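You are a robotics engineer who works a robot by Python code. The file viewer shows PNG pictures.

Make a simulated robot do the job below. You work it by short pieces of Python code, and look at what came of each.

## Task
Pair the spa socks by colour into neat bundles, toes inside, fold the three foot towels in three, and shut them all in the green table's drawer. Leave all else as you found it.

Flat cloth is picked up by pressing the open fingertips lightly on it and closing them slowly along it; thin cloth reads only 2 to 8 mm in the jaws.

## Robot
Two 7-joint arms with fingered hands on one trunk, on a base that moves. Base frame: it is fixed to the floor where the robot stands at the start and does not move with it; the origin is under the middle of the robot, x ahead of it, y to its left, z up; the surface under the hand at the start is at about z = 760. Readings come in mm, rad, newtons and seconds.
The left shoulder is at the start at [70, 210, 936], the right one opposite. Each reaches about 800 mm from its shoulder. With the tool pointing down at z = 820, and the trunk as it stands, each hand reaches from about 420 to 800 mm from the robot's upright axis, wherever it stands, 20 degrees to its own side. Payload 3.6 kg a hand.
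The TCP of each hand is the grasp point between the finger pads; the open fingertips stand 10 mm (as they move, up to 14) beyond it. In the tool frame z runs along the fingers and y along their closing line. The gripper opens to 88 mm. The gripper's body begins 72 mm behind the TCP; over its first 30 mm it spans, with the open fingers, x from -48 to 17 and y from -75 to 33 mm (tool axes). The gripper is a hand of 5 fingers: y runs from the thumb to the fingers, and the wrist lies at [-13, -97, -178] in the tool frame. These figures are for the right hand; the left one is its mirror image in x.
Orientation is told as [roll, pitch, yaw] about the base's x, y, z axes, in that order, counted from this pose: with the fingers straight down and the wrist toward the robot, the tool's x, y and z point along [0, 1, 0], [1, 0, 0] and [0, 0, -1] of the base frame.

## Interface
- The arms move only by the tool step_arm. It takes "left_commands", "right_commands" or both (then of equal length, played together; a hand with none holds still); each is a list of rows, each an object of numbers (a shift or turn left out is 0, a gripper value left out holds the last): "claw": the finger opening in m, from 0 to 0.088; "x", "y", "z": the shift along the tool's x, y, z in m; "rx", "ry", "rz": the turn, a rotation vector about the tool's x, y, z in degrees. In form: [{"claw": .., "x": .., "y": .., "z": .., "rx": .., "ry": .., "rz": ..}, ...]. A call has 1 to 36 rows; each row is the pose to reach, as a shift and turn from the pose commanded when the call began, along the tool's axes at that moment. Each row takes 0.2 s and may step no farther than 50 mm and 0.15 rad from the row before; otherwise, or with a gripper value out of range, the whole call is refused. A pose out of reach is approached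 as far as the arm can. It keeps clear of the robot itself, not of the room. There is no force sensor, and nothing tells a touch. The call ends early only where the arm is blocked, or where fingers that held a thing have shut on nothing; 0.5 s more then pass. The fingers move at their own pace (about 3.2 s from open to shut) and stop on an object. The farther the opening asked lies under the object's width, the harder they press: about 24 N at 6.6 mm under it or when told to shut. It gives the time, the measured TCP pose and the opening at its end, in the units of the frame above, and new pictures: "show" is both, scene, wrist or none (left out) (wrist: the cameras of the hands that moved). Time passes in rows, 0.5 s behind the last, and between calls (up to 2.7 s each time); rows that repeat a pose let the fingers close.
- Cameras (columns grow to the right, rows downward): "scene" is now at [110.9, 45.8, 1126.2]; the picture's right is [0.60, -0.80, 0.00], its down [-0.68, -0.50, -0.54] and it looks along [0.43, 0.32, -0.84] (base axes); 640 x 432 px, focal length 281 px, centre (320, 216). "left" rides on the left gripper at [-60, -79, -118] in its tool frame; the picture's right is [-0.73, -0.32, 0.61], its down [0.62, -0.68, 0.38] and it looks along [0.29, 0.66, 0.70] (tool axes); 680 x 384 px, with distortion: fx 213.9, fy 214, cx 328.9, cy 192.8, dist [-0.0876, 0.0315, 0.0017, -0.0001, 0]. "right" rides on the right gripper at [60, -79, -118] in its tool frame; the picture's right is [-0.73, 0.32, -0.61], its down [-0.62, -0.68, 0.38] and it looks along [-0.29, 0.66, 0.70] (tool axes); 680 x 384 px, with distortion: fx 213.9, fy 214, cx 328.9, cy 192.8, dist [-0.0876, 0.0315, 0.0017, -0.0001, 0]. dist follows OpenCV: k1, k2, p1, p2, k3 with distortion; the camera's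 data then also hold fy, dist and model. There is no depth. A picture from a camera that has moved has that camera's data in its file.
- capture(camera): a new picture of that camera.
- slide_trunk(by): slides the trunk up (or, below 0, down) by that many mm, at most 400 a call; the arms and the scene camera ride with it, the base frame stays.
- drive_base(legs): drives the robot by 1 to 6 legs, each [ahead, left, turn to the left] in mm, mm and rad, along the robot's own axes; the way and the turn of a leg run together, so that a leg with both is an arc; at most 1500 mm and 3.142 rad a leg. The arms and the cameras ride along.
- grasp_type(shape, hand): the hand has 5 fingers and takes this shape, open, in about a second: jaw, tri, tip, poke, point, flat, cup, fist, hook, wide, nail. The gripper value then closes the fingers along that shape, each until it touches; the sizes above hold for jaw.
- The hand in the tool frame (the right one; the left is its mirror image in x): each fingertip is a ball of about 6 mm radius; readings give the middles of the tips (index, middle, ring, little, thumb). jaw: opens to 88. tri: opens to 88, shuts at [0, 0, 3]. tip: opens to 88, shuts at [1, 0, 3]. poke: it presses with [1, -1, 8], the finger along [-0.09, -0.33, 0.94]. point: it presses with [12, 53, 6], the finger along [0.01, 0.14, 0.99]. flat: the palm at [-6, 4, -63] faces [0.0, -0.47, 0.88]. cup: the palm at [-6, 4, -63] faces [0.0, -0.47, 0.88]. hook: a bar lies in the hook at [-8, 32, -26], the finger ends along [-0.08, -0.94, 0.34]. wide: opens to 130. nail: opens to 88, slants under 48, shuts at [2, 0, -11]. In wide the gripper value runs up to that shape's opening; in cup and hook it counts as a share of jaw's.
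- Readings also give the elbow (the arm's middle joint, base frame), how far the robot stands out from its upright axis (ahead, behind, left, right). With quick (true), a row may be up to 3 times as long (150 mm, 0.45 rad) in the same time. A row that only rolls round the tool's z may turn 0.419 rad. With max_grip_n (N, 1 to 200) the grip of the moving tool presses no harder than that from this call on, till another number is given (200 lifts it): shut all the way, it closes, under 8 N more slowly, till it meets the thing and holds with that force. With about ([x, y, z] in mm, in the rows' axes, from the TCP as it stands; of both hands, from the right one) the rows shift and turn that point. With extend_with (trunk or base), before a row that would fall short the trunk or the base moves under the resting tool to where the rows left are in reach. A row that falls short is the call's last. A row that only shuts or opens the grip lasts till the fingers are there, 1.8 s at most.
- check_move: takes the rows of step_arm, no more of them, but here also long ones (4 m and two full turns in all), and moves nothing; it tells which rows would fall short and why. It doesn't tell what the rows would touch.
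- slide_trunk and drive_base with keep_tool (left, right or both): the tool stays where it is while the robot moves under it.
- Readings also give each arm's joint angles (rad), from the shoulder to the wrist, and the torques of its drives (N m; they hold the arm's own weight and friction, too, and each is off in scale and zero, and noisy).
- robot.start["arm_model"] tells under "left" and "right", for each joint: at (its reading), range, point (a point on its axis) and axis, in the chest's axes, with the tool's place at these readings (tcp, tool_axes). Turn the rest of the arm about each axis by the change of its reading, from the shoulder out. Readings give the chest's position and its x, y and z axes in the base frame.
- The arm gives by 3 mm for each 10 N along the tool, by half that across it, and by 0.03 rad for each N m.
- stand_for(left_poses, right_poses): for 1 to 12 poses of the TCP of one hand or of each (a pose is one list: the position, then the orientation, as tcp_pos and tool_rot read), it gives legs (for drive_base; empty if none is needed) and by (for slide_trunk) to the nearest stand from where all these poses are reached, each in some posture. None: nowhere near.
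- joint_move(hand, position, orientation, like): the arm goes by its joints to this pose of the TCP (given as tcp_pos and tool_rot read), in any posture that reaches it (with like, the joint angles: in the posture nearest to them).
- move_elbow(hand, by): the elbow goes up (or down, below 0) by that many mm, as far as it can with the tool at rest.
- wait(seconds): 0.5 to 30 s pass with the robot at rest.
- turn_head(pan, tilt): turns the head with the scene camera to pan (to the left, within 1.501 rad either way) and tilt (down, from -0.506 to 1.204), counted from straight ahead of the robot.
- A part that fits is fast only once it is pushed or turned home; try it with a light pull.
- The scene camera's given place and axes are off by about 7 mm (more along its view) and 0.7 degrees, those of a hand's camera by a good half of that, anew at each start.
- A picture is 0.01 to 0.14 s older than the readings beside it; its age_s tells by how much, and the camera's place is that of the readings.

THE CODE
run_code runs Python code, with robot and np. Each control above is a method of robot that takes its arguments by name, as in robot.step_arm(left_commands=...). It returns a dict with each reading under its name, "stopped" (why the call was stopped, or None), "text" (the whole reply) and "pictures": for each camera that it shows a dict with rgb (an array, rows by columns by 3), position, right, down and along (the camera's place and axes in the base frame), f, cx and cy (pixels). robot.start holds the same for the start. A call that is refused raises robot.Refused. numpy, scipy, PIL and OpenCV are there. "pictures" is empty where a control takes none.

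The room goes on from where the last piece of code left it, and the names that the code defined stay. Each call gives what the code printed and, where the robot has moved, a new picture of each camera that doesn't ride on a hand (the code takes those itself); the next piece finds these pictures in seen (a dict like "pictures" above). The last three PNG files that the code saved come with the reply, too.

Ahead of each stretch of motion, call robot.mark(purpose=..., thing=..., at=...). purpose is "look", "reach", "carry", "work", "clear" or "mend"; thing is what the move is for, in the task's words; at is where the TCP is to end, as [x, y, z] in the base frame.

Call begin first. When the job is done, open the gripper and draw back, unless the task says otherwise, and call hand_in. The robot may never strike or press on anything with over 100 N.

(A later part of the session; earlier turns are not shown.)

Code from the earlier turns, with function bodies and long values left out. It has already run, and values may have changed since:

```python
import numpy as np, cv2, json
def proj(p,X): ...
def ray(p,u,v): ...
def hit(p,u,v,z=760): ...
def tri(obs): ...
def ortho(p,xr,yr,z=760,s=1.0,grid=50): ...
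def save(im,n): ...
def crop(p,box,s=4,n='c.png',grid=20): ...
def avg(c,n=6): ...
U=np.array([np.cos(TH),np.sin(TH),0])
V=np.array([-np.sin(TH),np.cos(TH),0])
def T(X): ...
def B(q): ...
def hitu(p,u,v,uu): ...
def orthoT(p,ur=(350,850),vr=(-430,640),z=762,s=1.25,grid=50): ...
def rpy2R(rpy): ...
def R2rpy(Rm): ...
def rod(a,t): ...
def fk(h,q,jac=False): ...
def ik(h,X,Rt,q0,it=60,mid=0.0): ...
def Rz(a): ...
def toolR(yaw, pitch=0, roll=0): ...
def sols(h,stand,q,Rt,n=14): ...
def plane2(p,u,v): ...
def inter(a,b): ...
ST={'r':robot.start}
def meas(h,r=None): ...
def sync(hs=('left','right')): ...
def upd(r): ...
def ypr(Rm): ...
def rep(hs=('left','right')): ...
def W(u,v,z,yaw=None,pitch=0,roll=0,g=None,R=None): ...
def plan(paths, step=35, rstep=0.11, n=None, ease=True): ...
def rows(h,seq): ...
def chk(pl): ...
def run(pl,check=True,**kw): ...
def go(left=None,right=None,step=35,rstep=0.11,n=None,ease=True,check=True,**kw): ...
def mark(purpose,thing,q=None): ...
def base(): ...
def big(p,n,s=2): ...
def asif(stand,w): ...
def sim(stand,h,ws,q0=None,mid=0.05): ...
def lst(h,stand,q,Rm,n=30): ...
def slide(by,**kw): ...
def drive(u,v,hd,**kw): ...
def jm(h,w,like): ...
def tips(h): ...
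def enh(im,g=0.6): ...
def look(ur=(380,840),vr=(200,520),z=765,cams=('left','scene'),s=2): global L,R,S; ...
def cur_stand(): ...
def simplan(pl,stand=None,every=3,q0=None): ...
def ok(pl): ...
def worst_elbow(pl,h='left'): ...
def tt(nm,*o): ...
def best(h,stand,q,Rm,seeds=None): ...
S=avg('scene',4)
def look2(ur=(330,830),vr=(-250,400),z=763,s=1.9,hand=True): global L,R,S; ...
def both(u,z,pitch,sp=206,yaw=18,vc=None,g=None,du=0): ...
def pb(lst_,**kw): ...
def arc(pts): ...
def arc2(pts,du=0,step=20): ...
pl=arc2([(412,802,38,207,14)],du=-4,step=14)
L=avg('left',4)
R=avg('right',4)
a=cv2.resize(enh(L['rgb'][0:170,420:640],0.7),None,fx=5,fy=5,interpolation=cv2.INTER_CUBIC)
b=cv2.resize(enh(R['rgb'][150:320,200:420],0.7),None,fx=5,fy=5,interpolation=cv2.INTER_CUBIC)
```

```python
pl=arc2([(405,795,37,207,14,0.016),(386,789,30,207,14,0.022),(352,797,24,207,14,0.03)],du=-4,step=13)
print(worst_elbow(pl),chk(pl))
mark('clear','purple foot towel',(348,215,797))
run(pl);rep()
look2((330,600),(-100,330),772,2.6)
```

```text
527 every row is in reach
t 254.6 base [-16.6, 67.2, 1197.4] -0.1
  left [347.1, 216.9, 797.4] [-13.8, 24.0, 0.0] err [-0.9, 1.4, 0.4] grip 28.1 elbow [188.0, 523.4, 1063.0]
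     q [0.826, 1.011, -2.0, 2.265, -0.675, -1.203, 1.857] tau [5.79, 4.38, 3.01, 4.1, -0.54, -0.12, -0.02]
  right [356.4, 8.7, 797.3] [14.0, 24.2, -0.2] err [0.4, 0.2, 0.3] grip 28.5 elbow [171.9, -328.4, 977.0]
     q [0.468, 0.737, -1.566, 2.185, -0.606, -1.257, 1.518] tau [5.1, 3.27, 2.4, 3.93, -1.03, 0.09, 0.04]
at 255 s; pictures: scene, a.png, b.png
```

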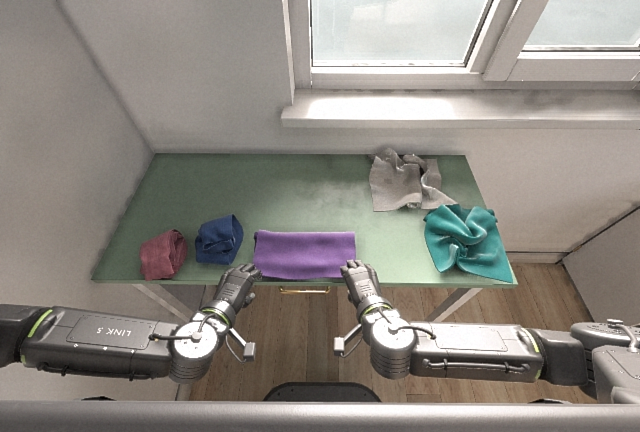

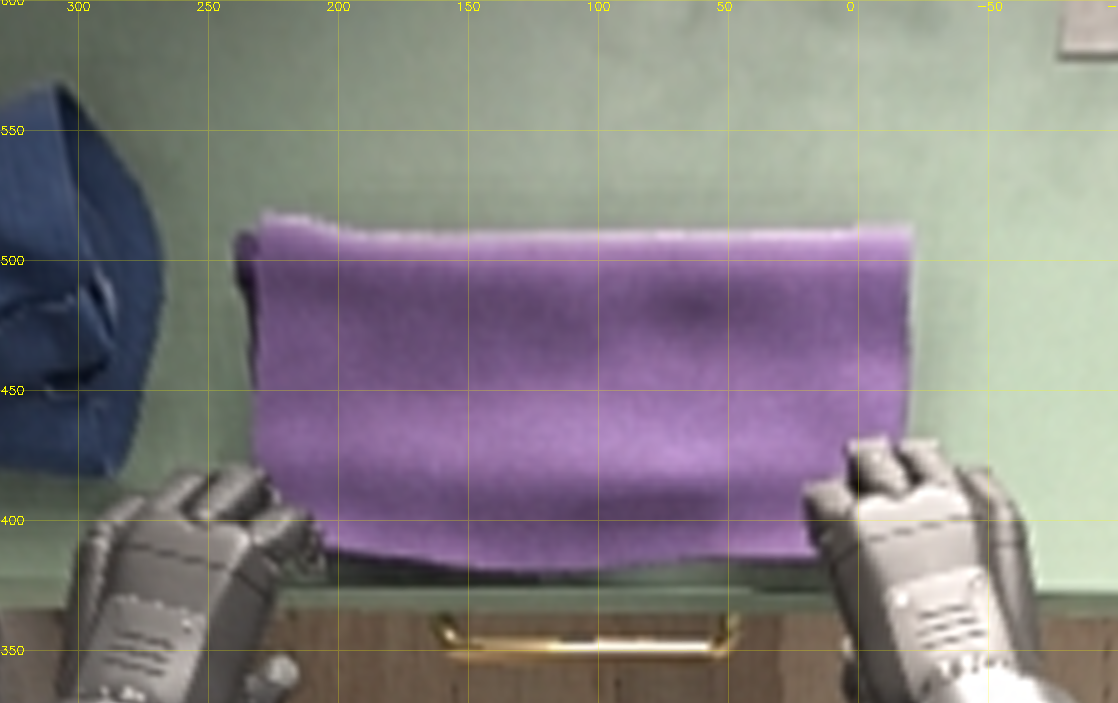

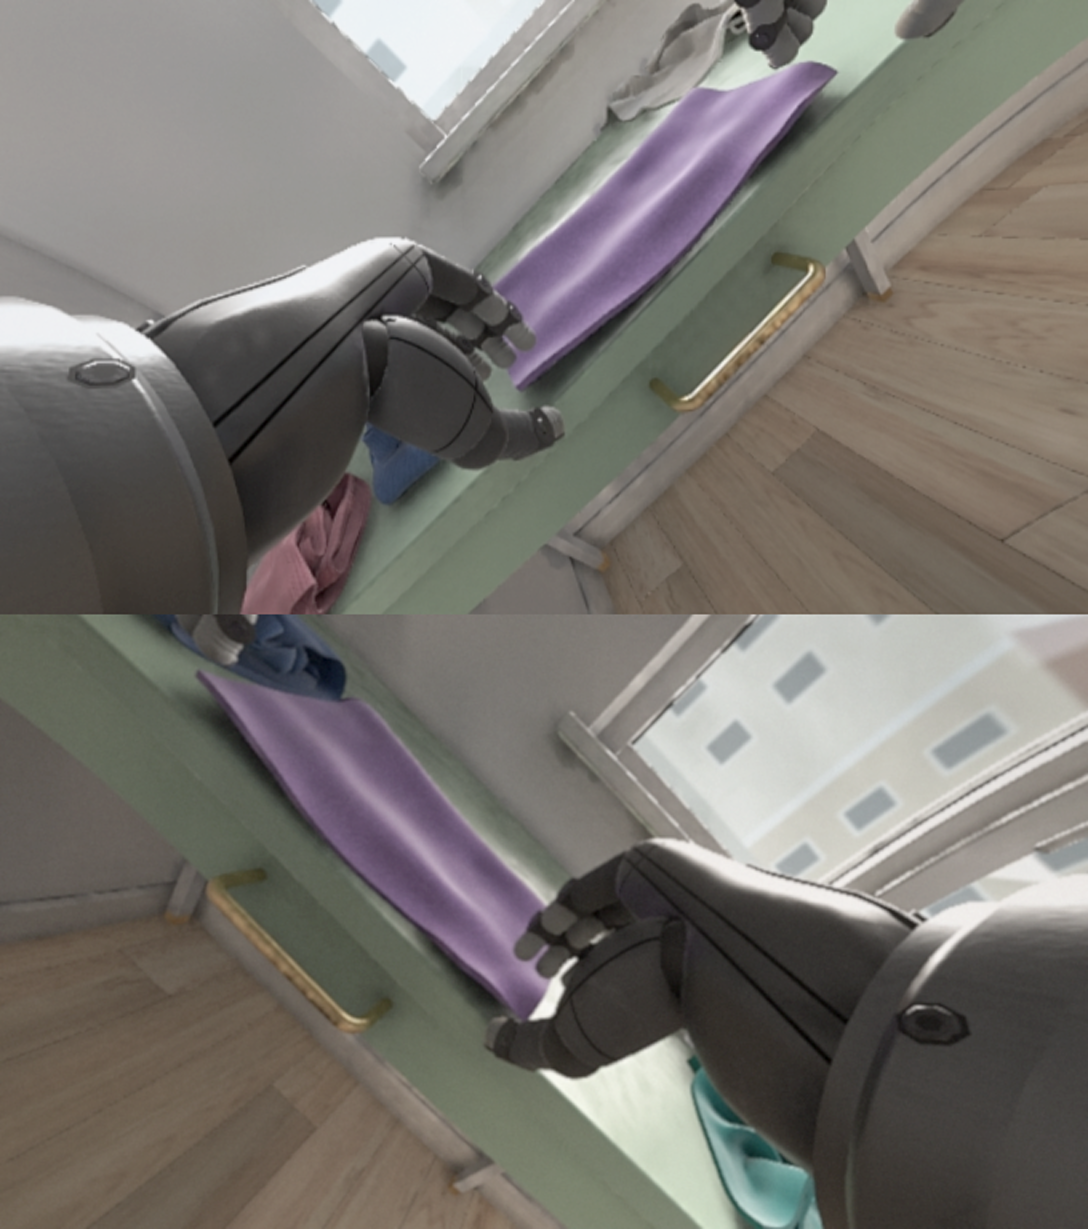

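```python
S=avg('scene',5)
for p in [(562,260),(596,334),(640,326),(596,360),(640,363),(416,337)]: print(p,T(hit(S,*p,0)))
save(orthoT(S,(350,830),(-450,-40),765,2.4),'a.png');big(S,'b.png')
print(ST['r']['text'][:1500])
```

```text
(562, 260) [  819.2 -1255.5     0. ]
(596, 334) [  436.4 -1224.5     0. ]
(640, 326) [  473.  -1454.3     0. ]
(596, 360) [  326.7 -1162.4     0. ]
(640, 363) [  315.3 -1350.7     0. ]
(416, 337) [ 420.7 -378.9    0. ]
t: 254.6
left_tcp_pos: [245.2, 327.7, 797.4]
left_tool_rot: [0.0, -0.419, 0.129]
left_grip_width: 28.1
left_shape: jaw
left_fingertips: [[-4.9, 20.8, 4.6], [9.3, 20.7, 3.8], [22.9, 20.1, 0.0], [35.7, 22.4, -10.2], [0.5, -21.2, 2.9]]
left_joint angles: [0.826, 1.011, -2.0, 2.265, -0.675, -1.203, 1.857]
left_joint torques: [5.79, 4.38, 3.01, 4.1, -0.54, -0.12, -0.02]
left_elbow: [-14.0, 556.0, 1063.0]
right_tcp_pos: [329.1, 137.0, 797.3]
right_tool_rot: [-0.003, -0.422, 0.614]
right_grip_width: 28.5
right_shape: jaw
right_fingertips: [[4.7, 20.4, 2.8], [-9.9, 20.0, 2.8], [-22.9, 20.9, 0.7], [-36.0, 23.0, -10.5], [-0.2, -21.1, 2.7]]
right_joint angles: [0.468, 0.737, -1.566, 2.185, -0.606, -1.257, 1.518]
right_joint torques: [5.1, 3.27, 2.4, 3.93, -1.03, 0.09, 0.04]
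right_elbow: [279.0, -244.0, 977.0]
left joints allow a turn about the tool's z of: [1.396, -0.349]
right joints allow a turn about the tool's z of: [1.222, -1.92]
trunk travel left (down, up): [-733.0, 207.0]
robot x, y, heading: [-39.8, 56.6, 0.369]
stands out: [410.0, 270.0, 530.0, 460.0]
chest position: [-31.9, 59.7, 1197.4]
chest axes: [[0.932, 0.3625, -0.0016], [-0.3625, 0.932, -0.0003], [0.0013, 0.0009, 1.0]]
head pan, tilt: [0.002, 0.949]
at 255 s; pictures: a.png, b.png
```

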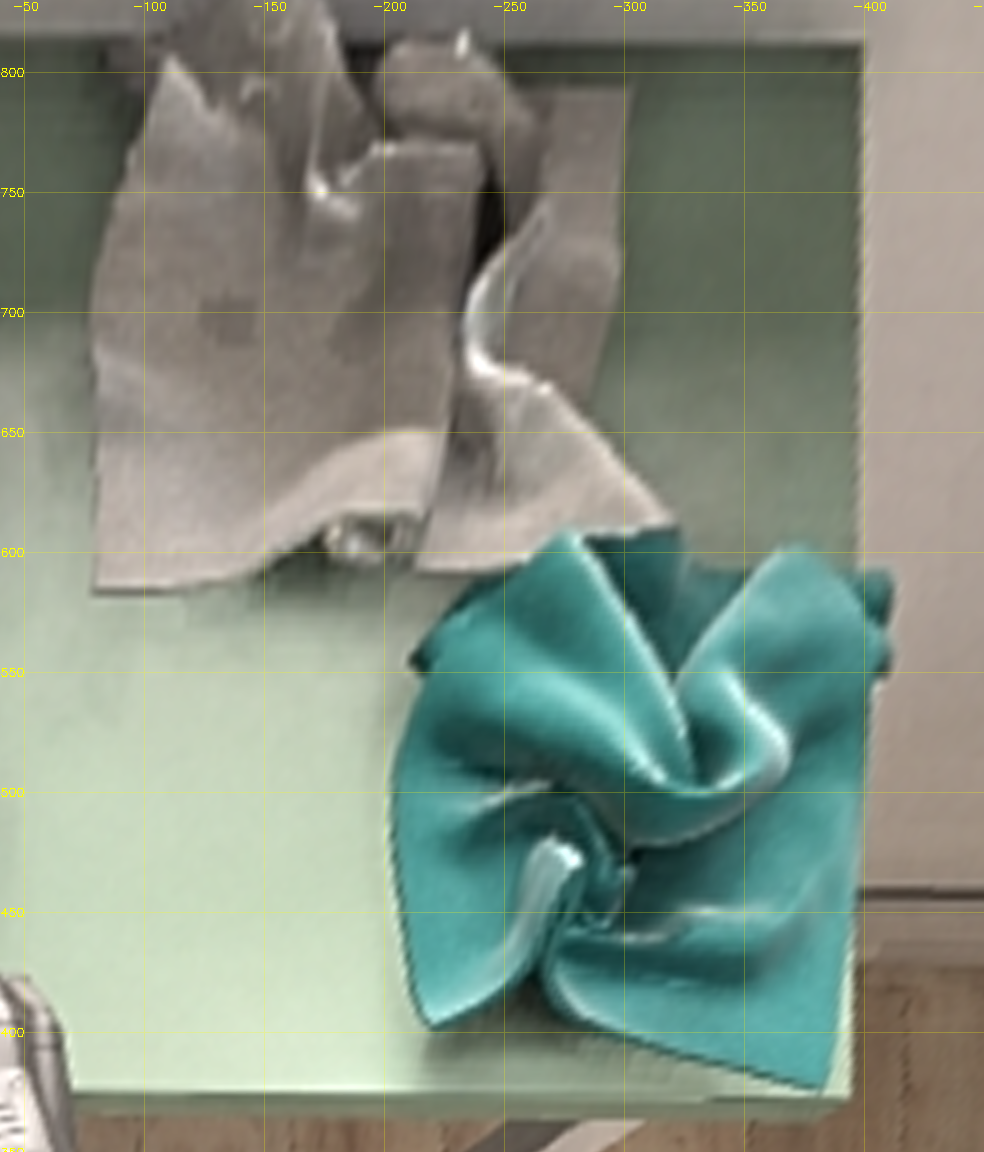

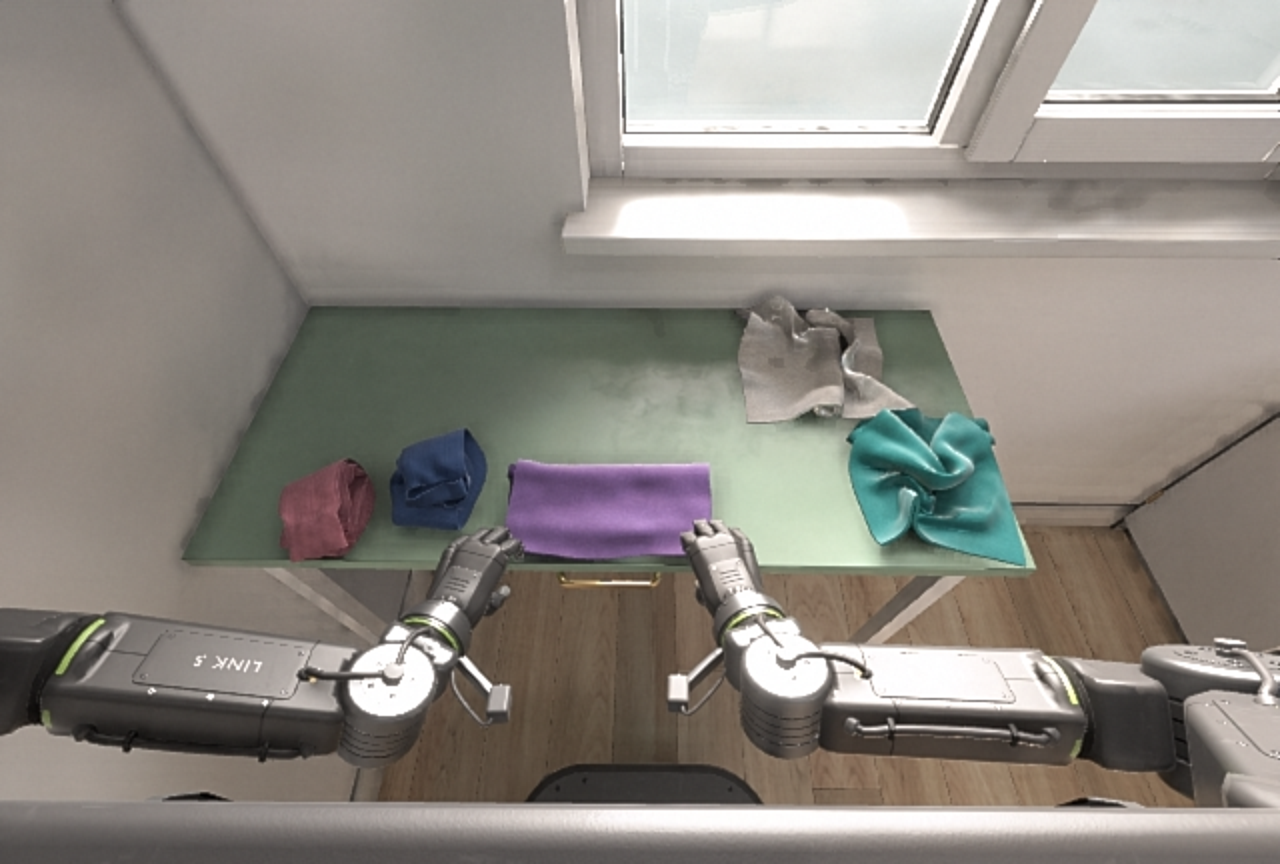

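```python
for k,v_ in list(globals().items()):
    if isinstance(v_,dict) and 'rgb' in v_:
        print(k,v_['rgb'].shape,T(np.array(v_['position'])).round().tolist(),np.round([np.dot(v_['along'],U),np.dot(v_['along'],V),v_['along'][2]],2).tolist())
```

```text
S (432, 640, 3) [120.0, 68.0, 1392.0] [0.58, 0.0, -0.81]
L (384, 680, 3) [215.0, 186.0, 872.0] [0.93, 0.07, -0.37]
R (384, 680, 3) [225.0, 38.0, 872.0] [0.93, -0.07, -0.36]
S0 (432, 640, 3) [120.0, 3.0, 1126.0] [0.52, 0.14, -0.84]
R0p (384, 680, 3) [399.0, -61.0, 1090.0] [0.51, -0.51, -0.7]
at 255 s; pictures: none, as the robot has not moved
```

```python
mark('look','floor to the right of the green table')
r=upd(robot.turn_head(pan=-0.9,tilt=0.95))
S2=avg('scene',2);big(S2,'a.png')
save(orthoT(S2,(-500,850),(-1500,100),0,0.6,grid=100),'b.png')
```

```text
at 256 s; pictures: scene, a.png, b.png
```

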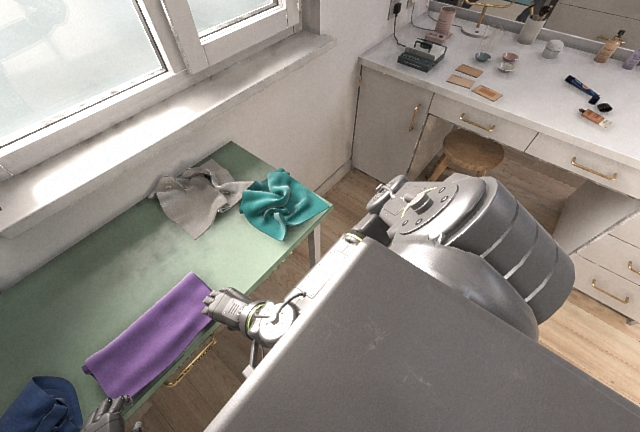

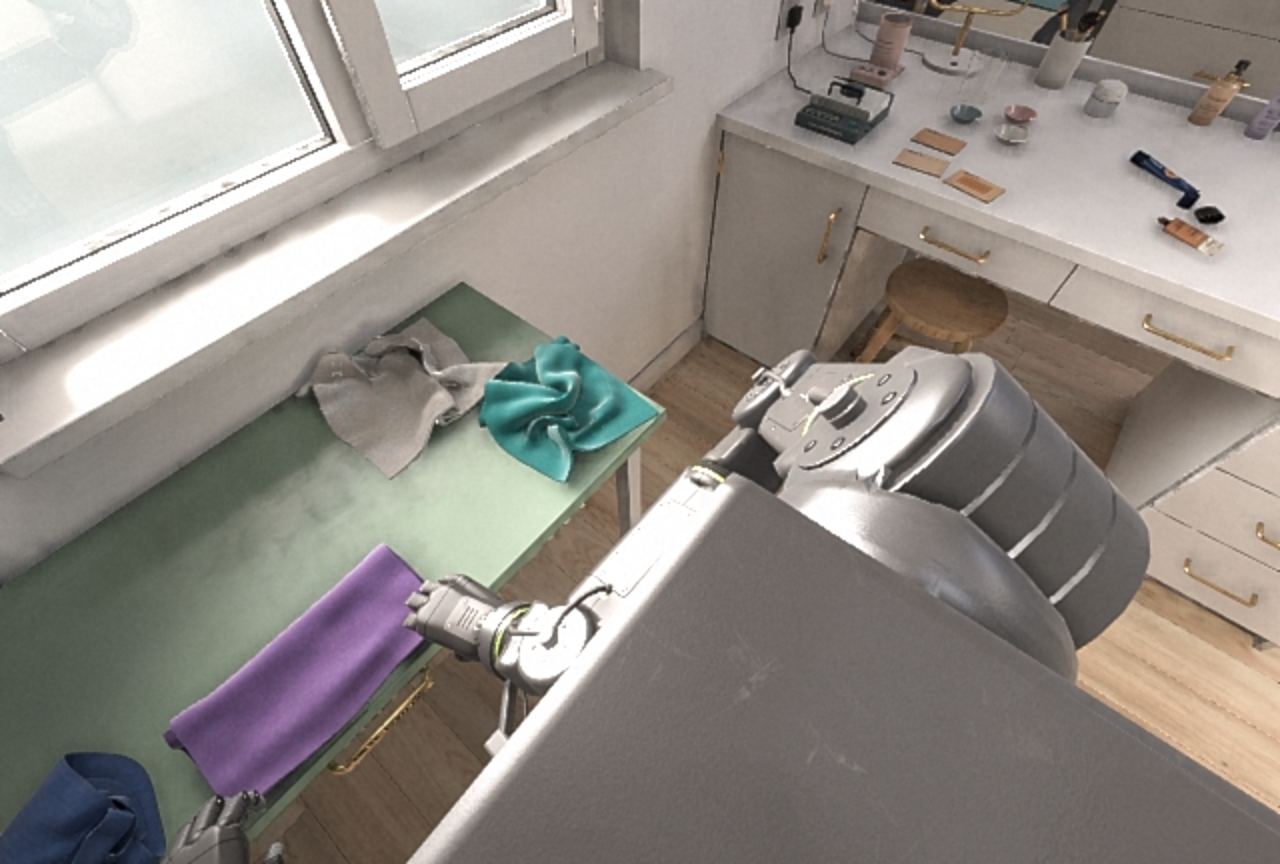

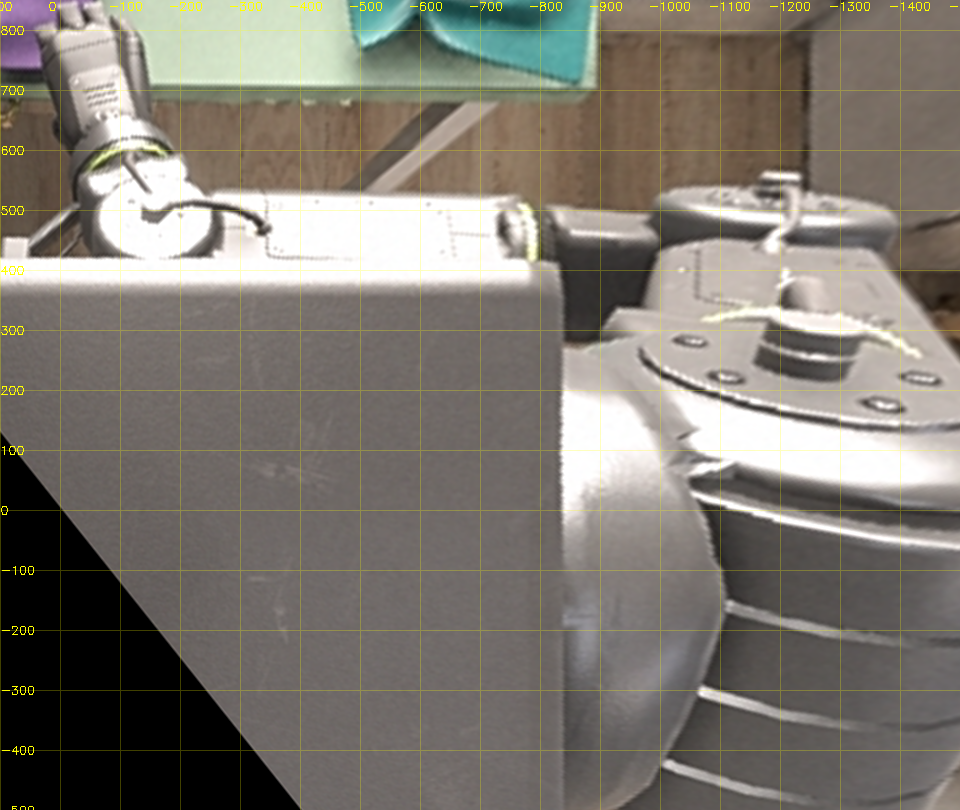

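```python
mark('reach','teal foot towel',(347,-150,797))
r=upd(robot.turn_head(pan=0.0,tilt=0.95))
r=drive(-25,-300,0);print(r['stopped']);rep()
look2((340,660),(-460,-120),765,3.0)
```

```text
None
t 260.5 base [-12.4, -294.6, 1197.4] 1.0
  left [340.0, -139.8, 797.2] [-12.9, 24.0, 0.0] err [0.0, 0.0, 0.0] grip 28.1 elbow [175.4, 164.7, 1062.0]
     q [0.824, 1.009, -1.998, 2.264, -0.675, -1.203, 1.857] tau [5.64, 3.53, 2.78, 3.67, -0.5, -0.19, 0.03]
  right [352.1, -347.4, 797.4] [15.0, 24.3, -0.1] err [0.0, 0.0, 0.0] grip 28.5 elbow [173.2, -687.1, 977.0]
     q [0.466, 0.738, -1.567, 2.187, -0.607, -1.257, 1.518] tau [5.33, 4.44, 2.35, 3.98, -0.94, 0.13, 0.03]
at 261 s; pictures: scene, a.png, b.png
```

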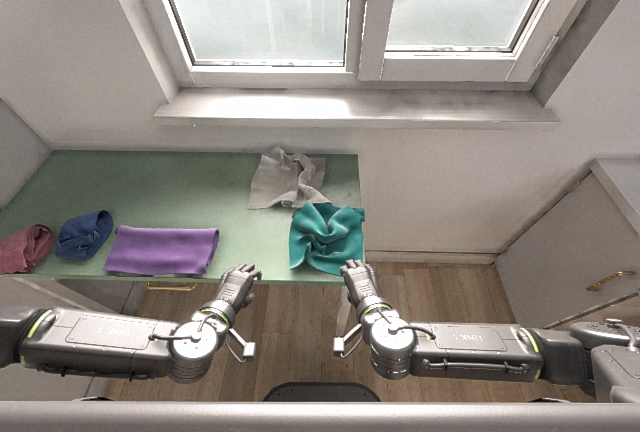

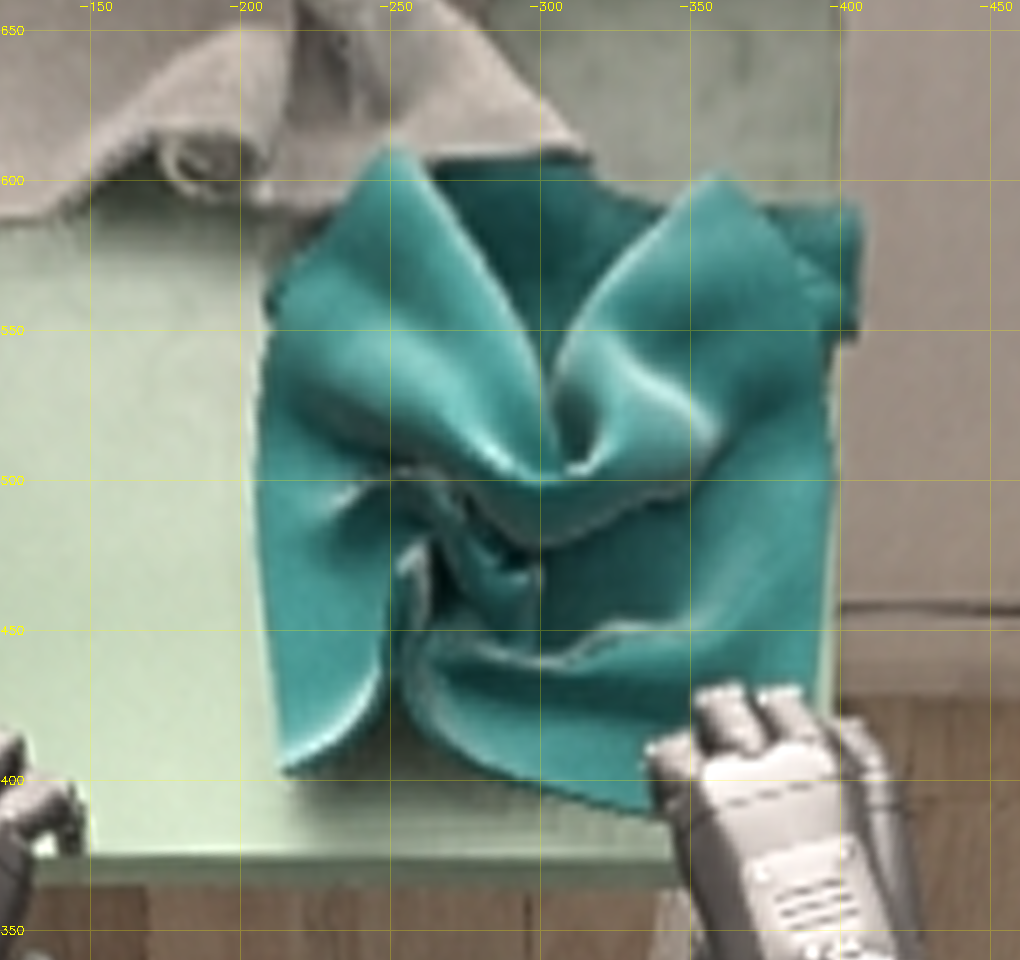

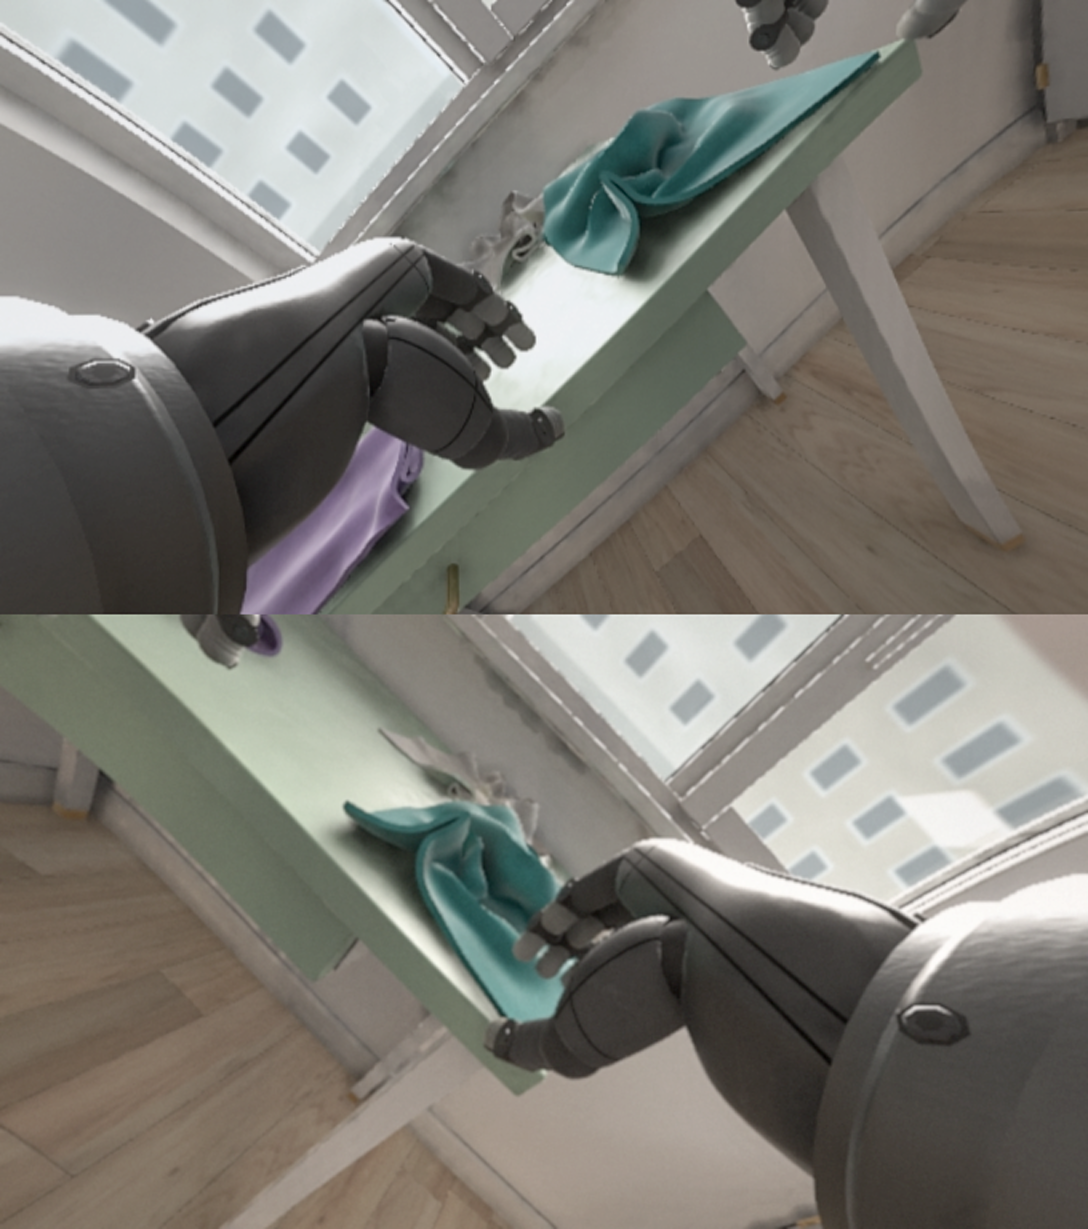

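```python
L=avg('left',4);R=avg('right',4);S=avg('scene',4)
def cr(p,x0,y0,w,h,s,g=0.75): return cv2.resize(enh(p['rgb'][y0:y0+h,x0:x0+w],g),None,fx=s,fy=s,interpolation=cv2.INTER_CUBIC)
save(cr(L,320,10,260,180,4),'a.png');save(cr(R,190,80,200,200,5),'b.png');save(cr(S,275,190,100,100,9),'c.png')
def l_(x,y): return (L,x/1.6,y/1.6)
def r_(x,y): return (R,x/1.6,(y-614.4)/1.6)
tt('TL',l_(620,273),r_(346,803))
print(T(hit(*l_(879,54),762)))
```

```text
TL [ 392.2 -209.4  774. ] [1.9 1.9]
[ 375.8 -392.   762. ]
at 261 s; pictures: a.png, b.png, c.png
```

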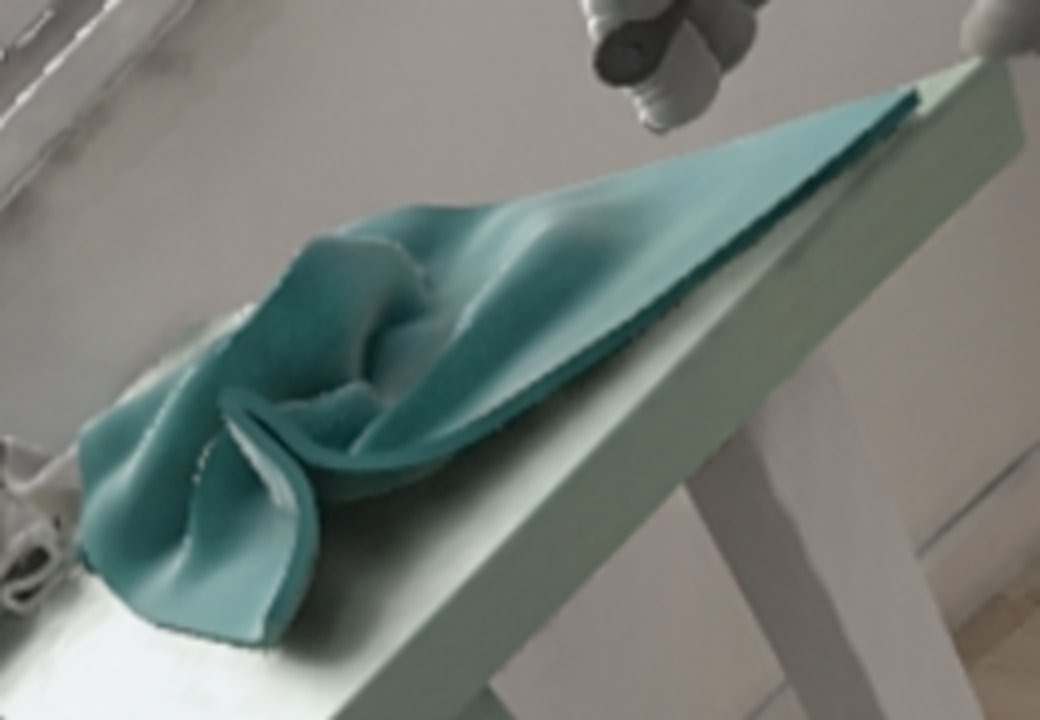

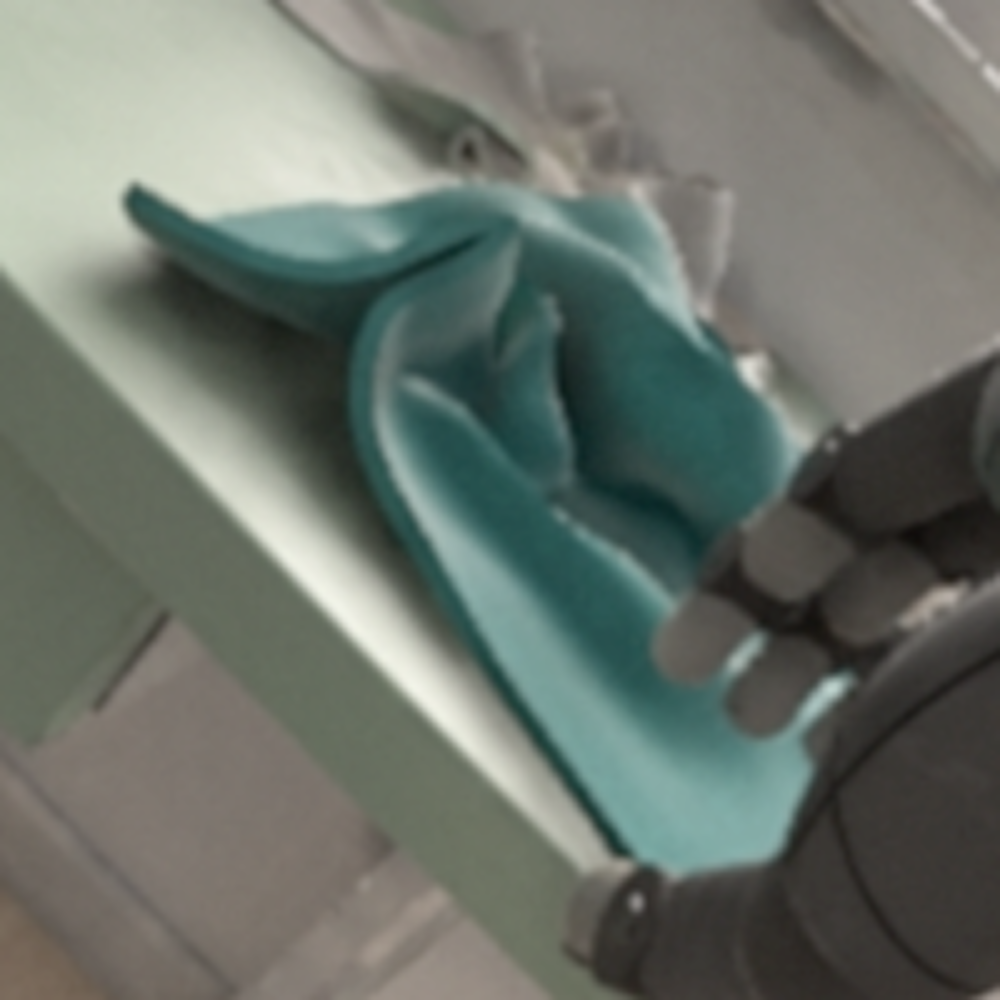

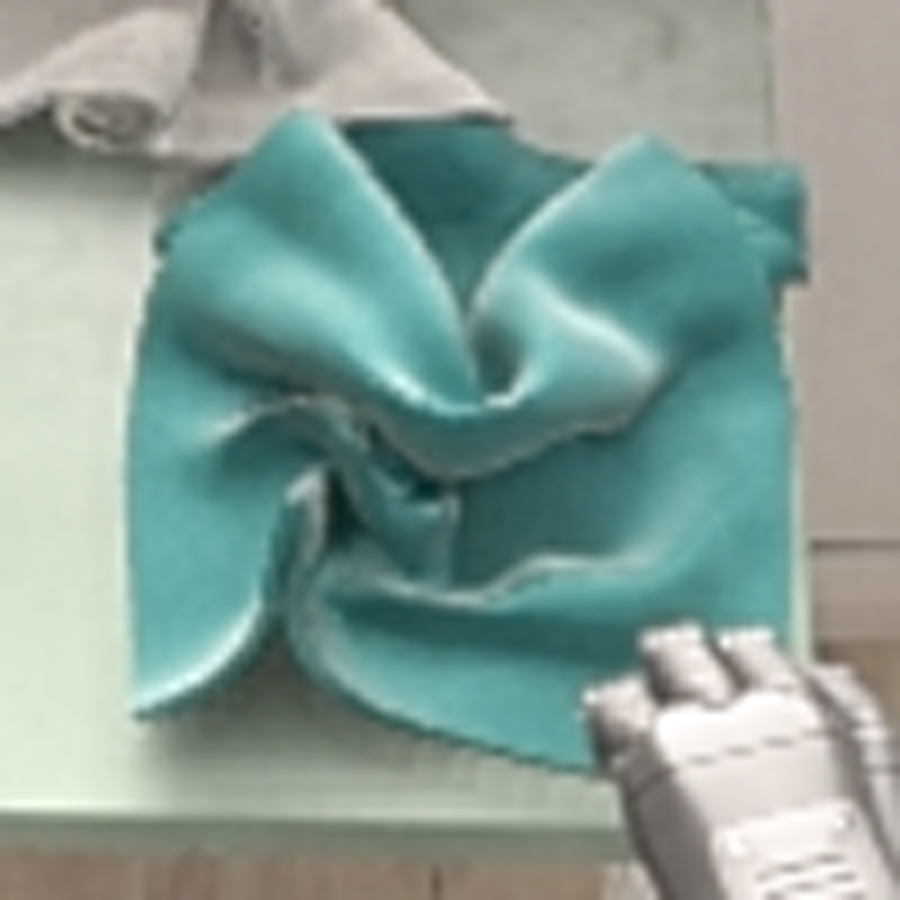

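```python
tt('apex',(L,378,108.8),(R,292,124));tt('base',(L,396,129),(R,267,137))
tt('TL',(L,320+268/4,10+640/4),(R,190+130/5,80+192/5),(S,275+135/9-0.5,190+715/9-0.5))
tt('TL',(L,320+268/4,10+640/4),(R,190+130/5,80+192/5))
save(np.hstack([enh(orthoT(L,(350,480),(-420,-180),763,2.6,grid=20),0.8),enh(orthoT(R,(350,480),(-420,-180),763,2.6,grid=20),0.8)]),'a.png')
```

```text
apex [ 434.6 -254.3  810.6] [1. 1.]
base [ 416.1 -249.2  787.6] [1.6 1.6]
TL [ 397.2 -211.2  772.3] [2.2 4.  4.8]
TL [ 392.4 -209.5  774. ] [1.2 1.2]
at 261 s; pictures: a.png
```

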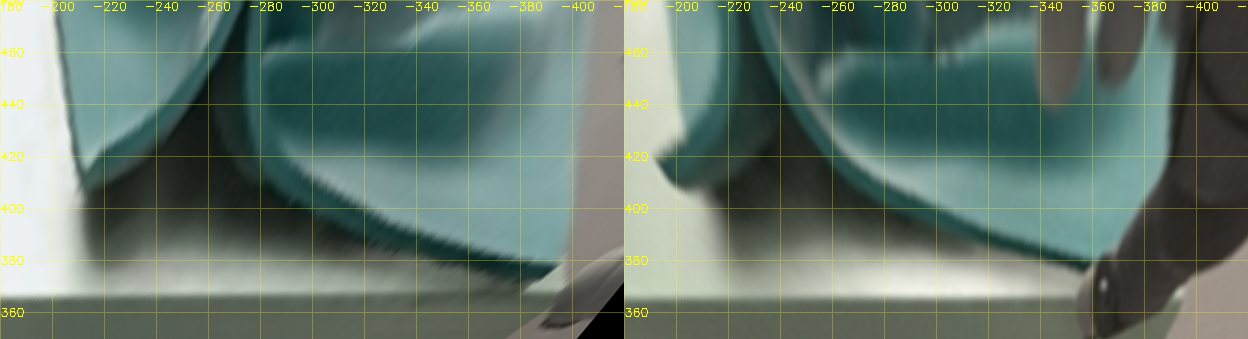

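```python
pl=plan({'left':[W(385,-205,798,-22,20,g=.044),W(404,-217,781,-22,20,g=.044),W(412,-220,778.3,-22,20,g=.044)],'right':[W(385,-365,792,12,8,g=.036),W(391,-367,779,12,4,g=.036),W(391,-367,770,12,4,g=.036)]},step=18)
print(chk(pl),len(pl['left']))
mark('reach','teal foot towel',(412,-220,778))
run(pl);rep();print(tips('left'),tips('right'))
look2((340,660),(-460,-120),765,3.0)
```

```text
every row is in reach 9
t 262.9 base [-12.5, -294.5, 1197.2] 1.0
  left [411.8, -219.9, 780.0] [-21.8, 19.6, -0.1] err [-0.2, 0.1, 1.7] grip 44.0 elbow [242.9, 106.4, 1048.0]
     q [0.958, 0.74, -1.915, 2.025, -0.351, -1.007, 1.71] tau [8.01, 1.9, 3.51, 2.0, -0.23, -0.07, -0.05]
  right [390.7, -366.4, 771.2] [12.0, 4.2, 0.0] err [-0.3, 0.6, 1.2] grip 34.8 elbow [213.5, -680.2, 997.0]
     q [0.635, 0.714, -1.464, 2.068, 0.005, -1.227, 1.344] tau [6.12, 4.51, 2.49, 2.91, -0.25, 0.18, 0.0]
[[ 434.8 -234.1  786.5]
 [ 441.5 -221.3  786.1]
 [ 446.4 -208.9  789.1]
 [ 448.5 -195.4  799.4]
 [ 387.3 -209.7  768. ]] [[ 413.8 -356.6  769.1]
 [ 416.3 -370.9  770.5]
 [ 419.1 -383.7  772.8]
 [ 421.8 -396.9  783.9]
 [ 367.2 -371.2  766.4]]
at 263 s; pictures: scene, a.png, b.png
```

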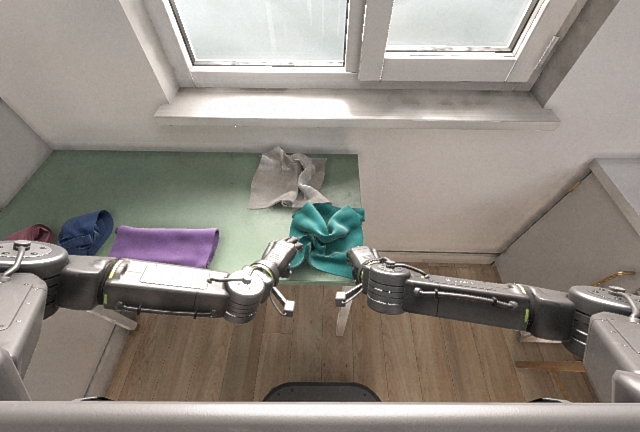

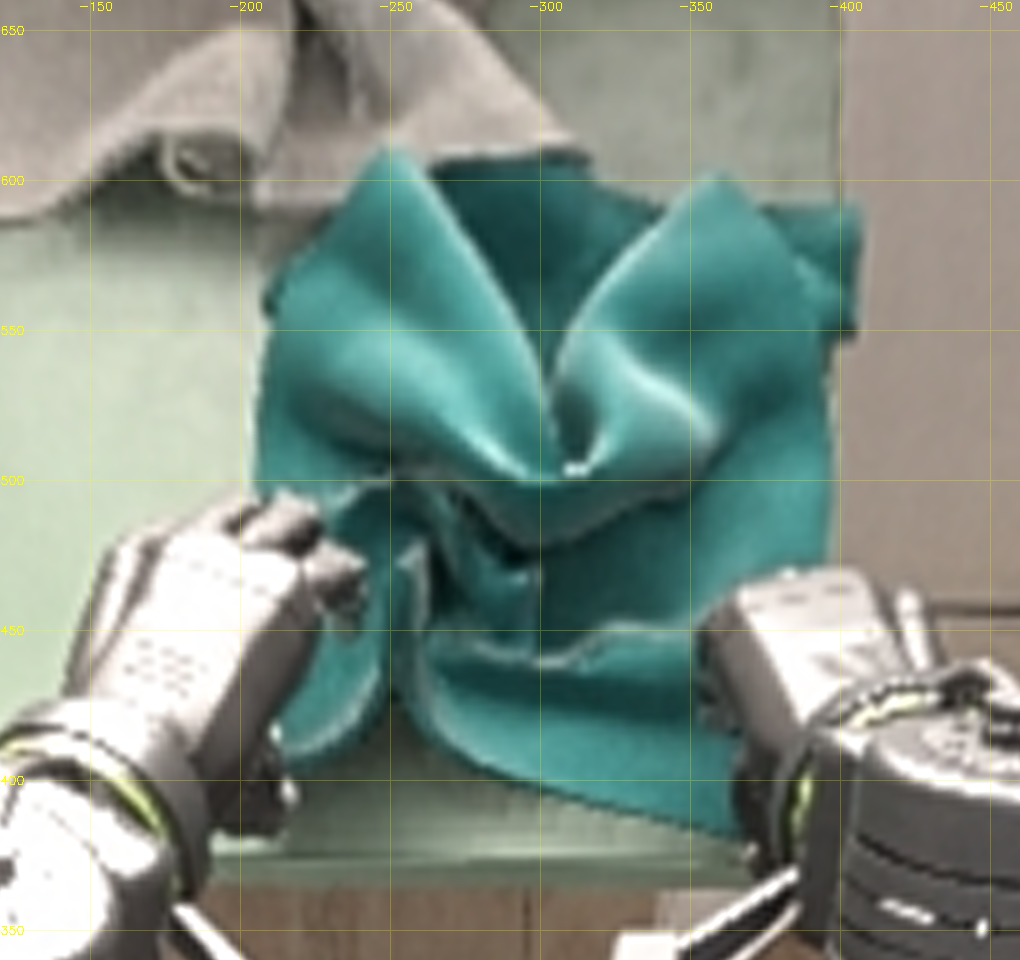

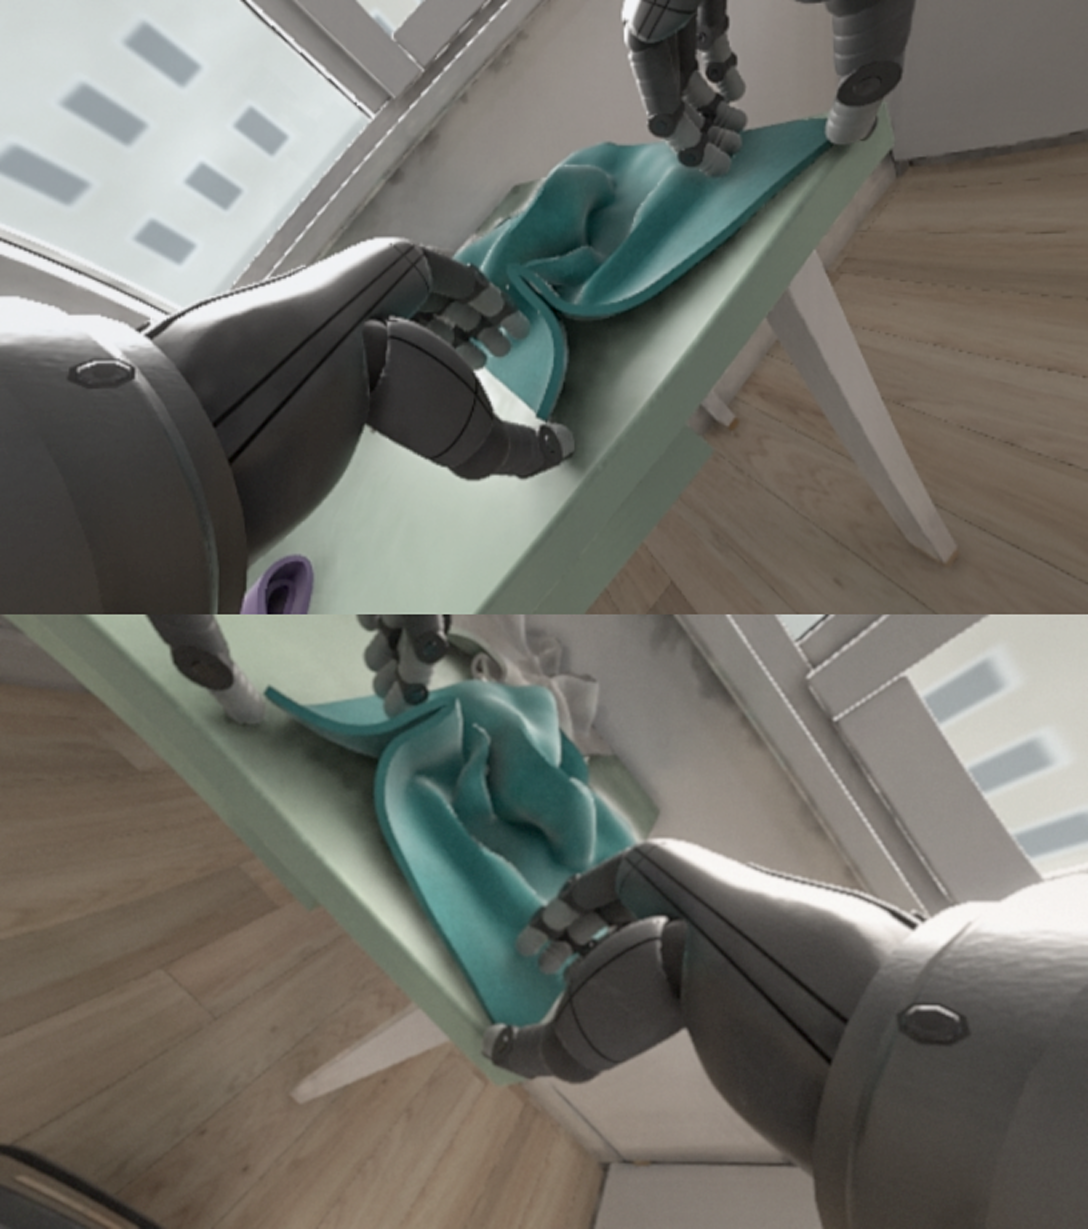

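```python
mark('work','teal foot towel',(413,-220,775))
go(left=[W(413,-220.5,774.5,-22,20,g=0)],right=[W(391,-367,770.2,12,4,g=0)],n=11,ease=False)
rep();print(tips('left'),tips('right'))
look2((340,660),(-460,-120),765,3.0)
```

```text
t 267.6 base [-12.4, -294.6, 1197.1] 1.0
  left [413.1, -220.0, 774.7] [-21.8, 19.8, -0.1] err [0.1, 0.5, 0.2] grip 2.2 elbow [242.5, 105.4, 1045.0]
     q [0.946, 0.735, -1.913, 2.005, -0.368, -1.0, 1.719] tau [8.21, 2.0, 3.78, 2.96, -0.39, -0.08, 0.02]
  right [390.6, -366.5, 771.3] [12.0, 4.1, 0.0] err [-0.4, 0.5, 1.1] grip 7.0 elbow [213.5, -680.2, 997.0]
     q [0.635, 0.714, -1.464, 2.072, 0.005, -1.227, 1.344] tau [6.29, 4.84, 2.28, 2.63, -0.17, -0.05, 0.0]
[[ 418.7 -228.6  773.7]
 [ 422.2 -213.3  775. ]
 [ 423.4 -199.9  775.6]
 [ 427.8 -186.9  786. ]
 [ 411.9 -219.8  774.1]] [[ 401.  -363.4  769.2]
 [ 401.4 -373.4  769.7]
 [ 400.9 -387.4  771.5]
 [ 403.8 -400.1  782. ]
 [ 387.8 -367.7  770.9]]
at 268 s; pictures: scene, a.png, b.png
```

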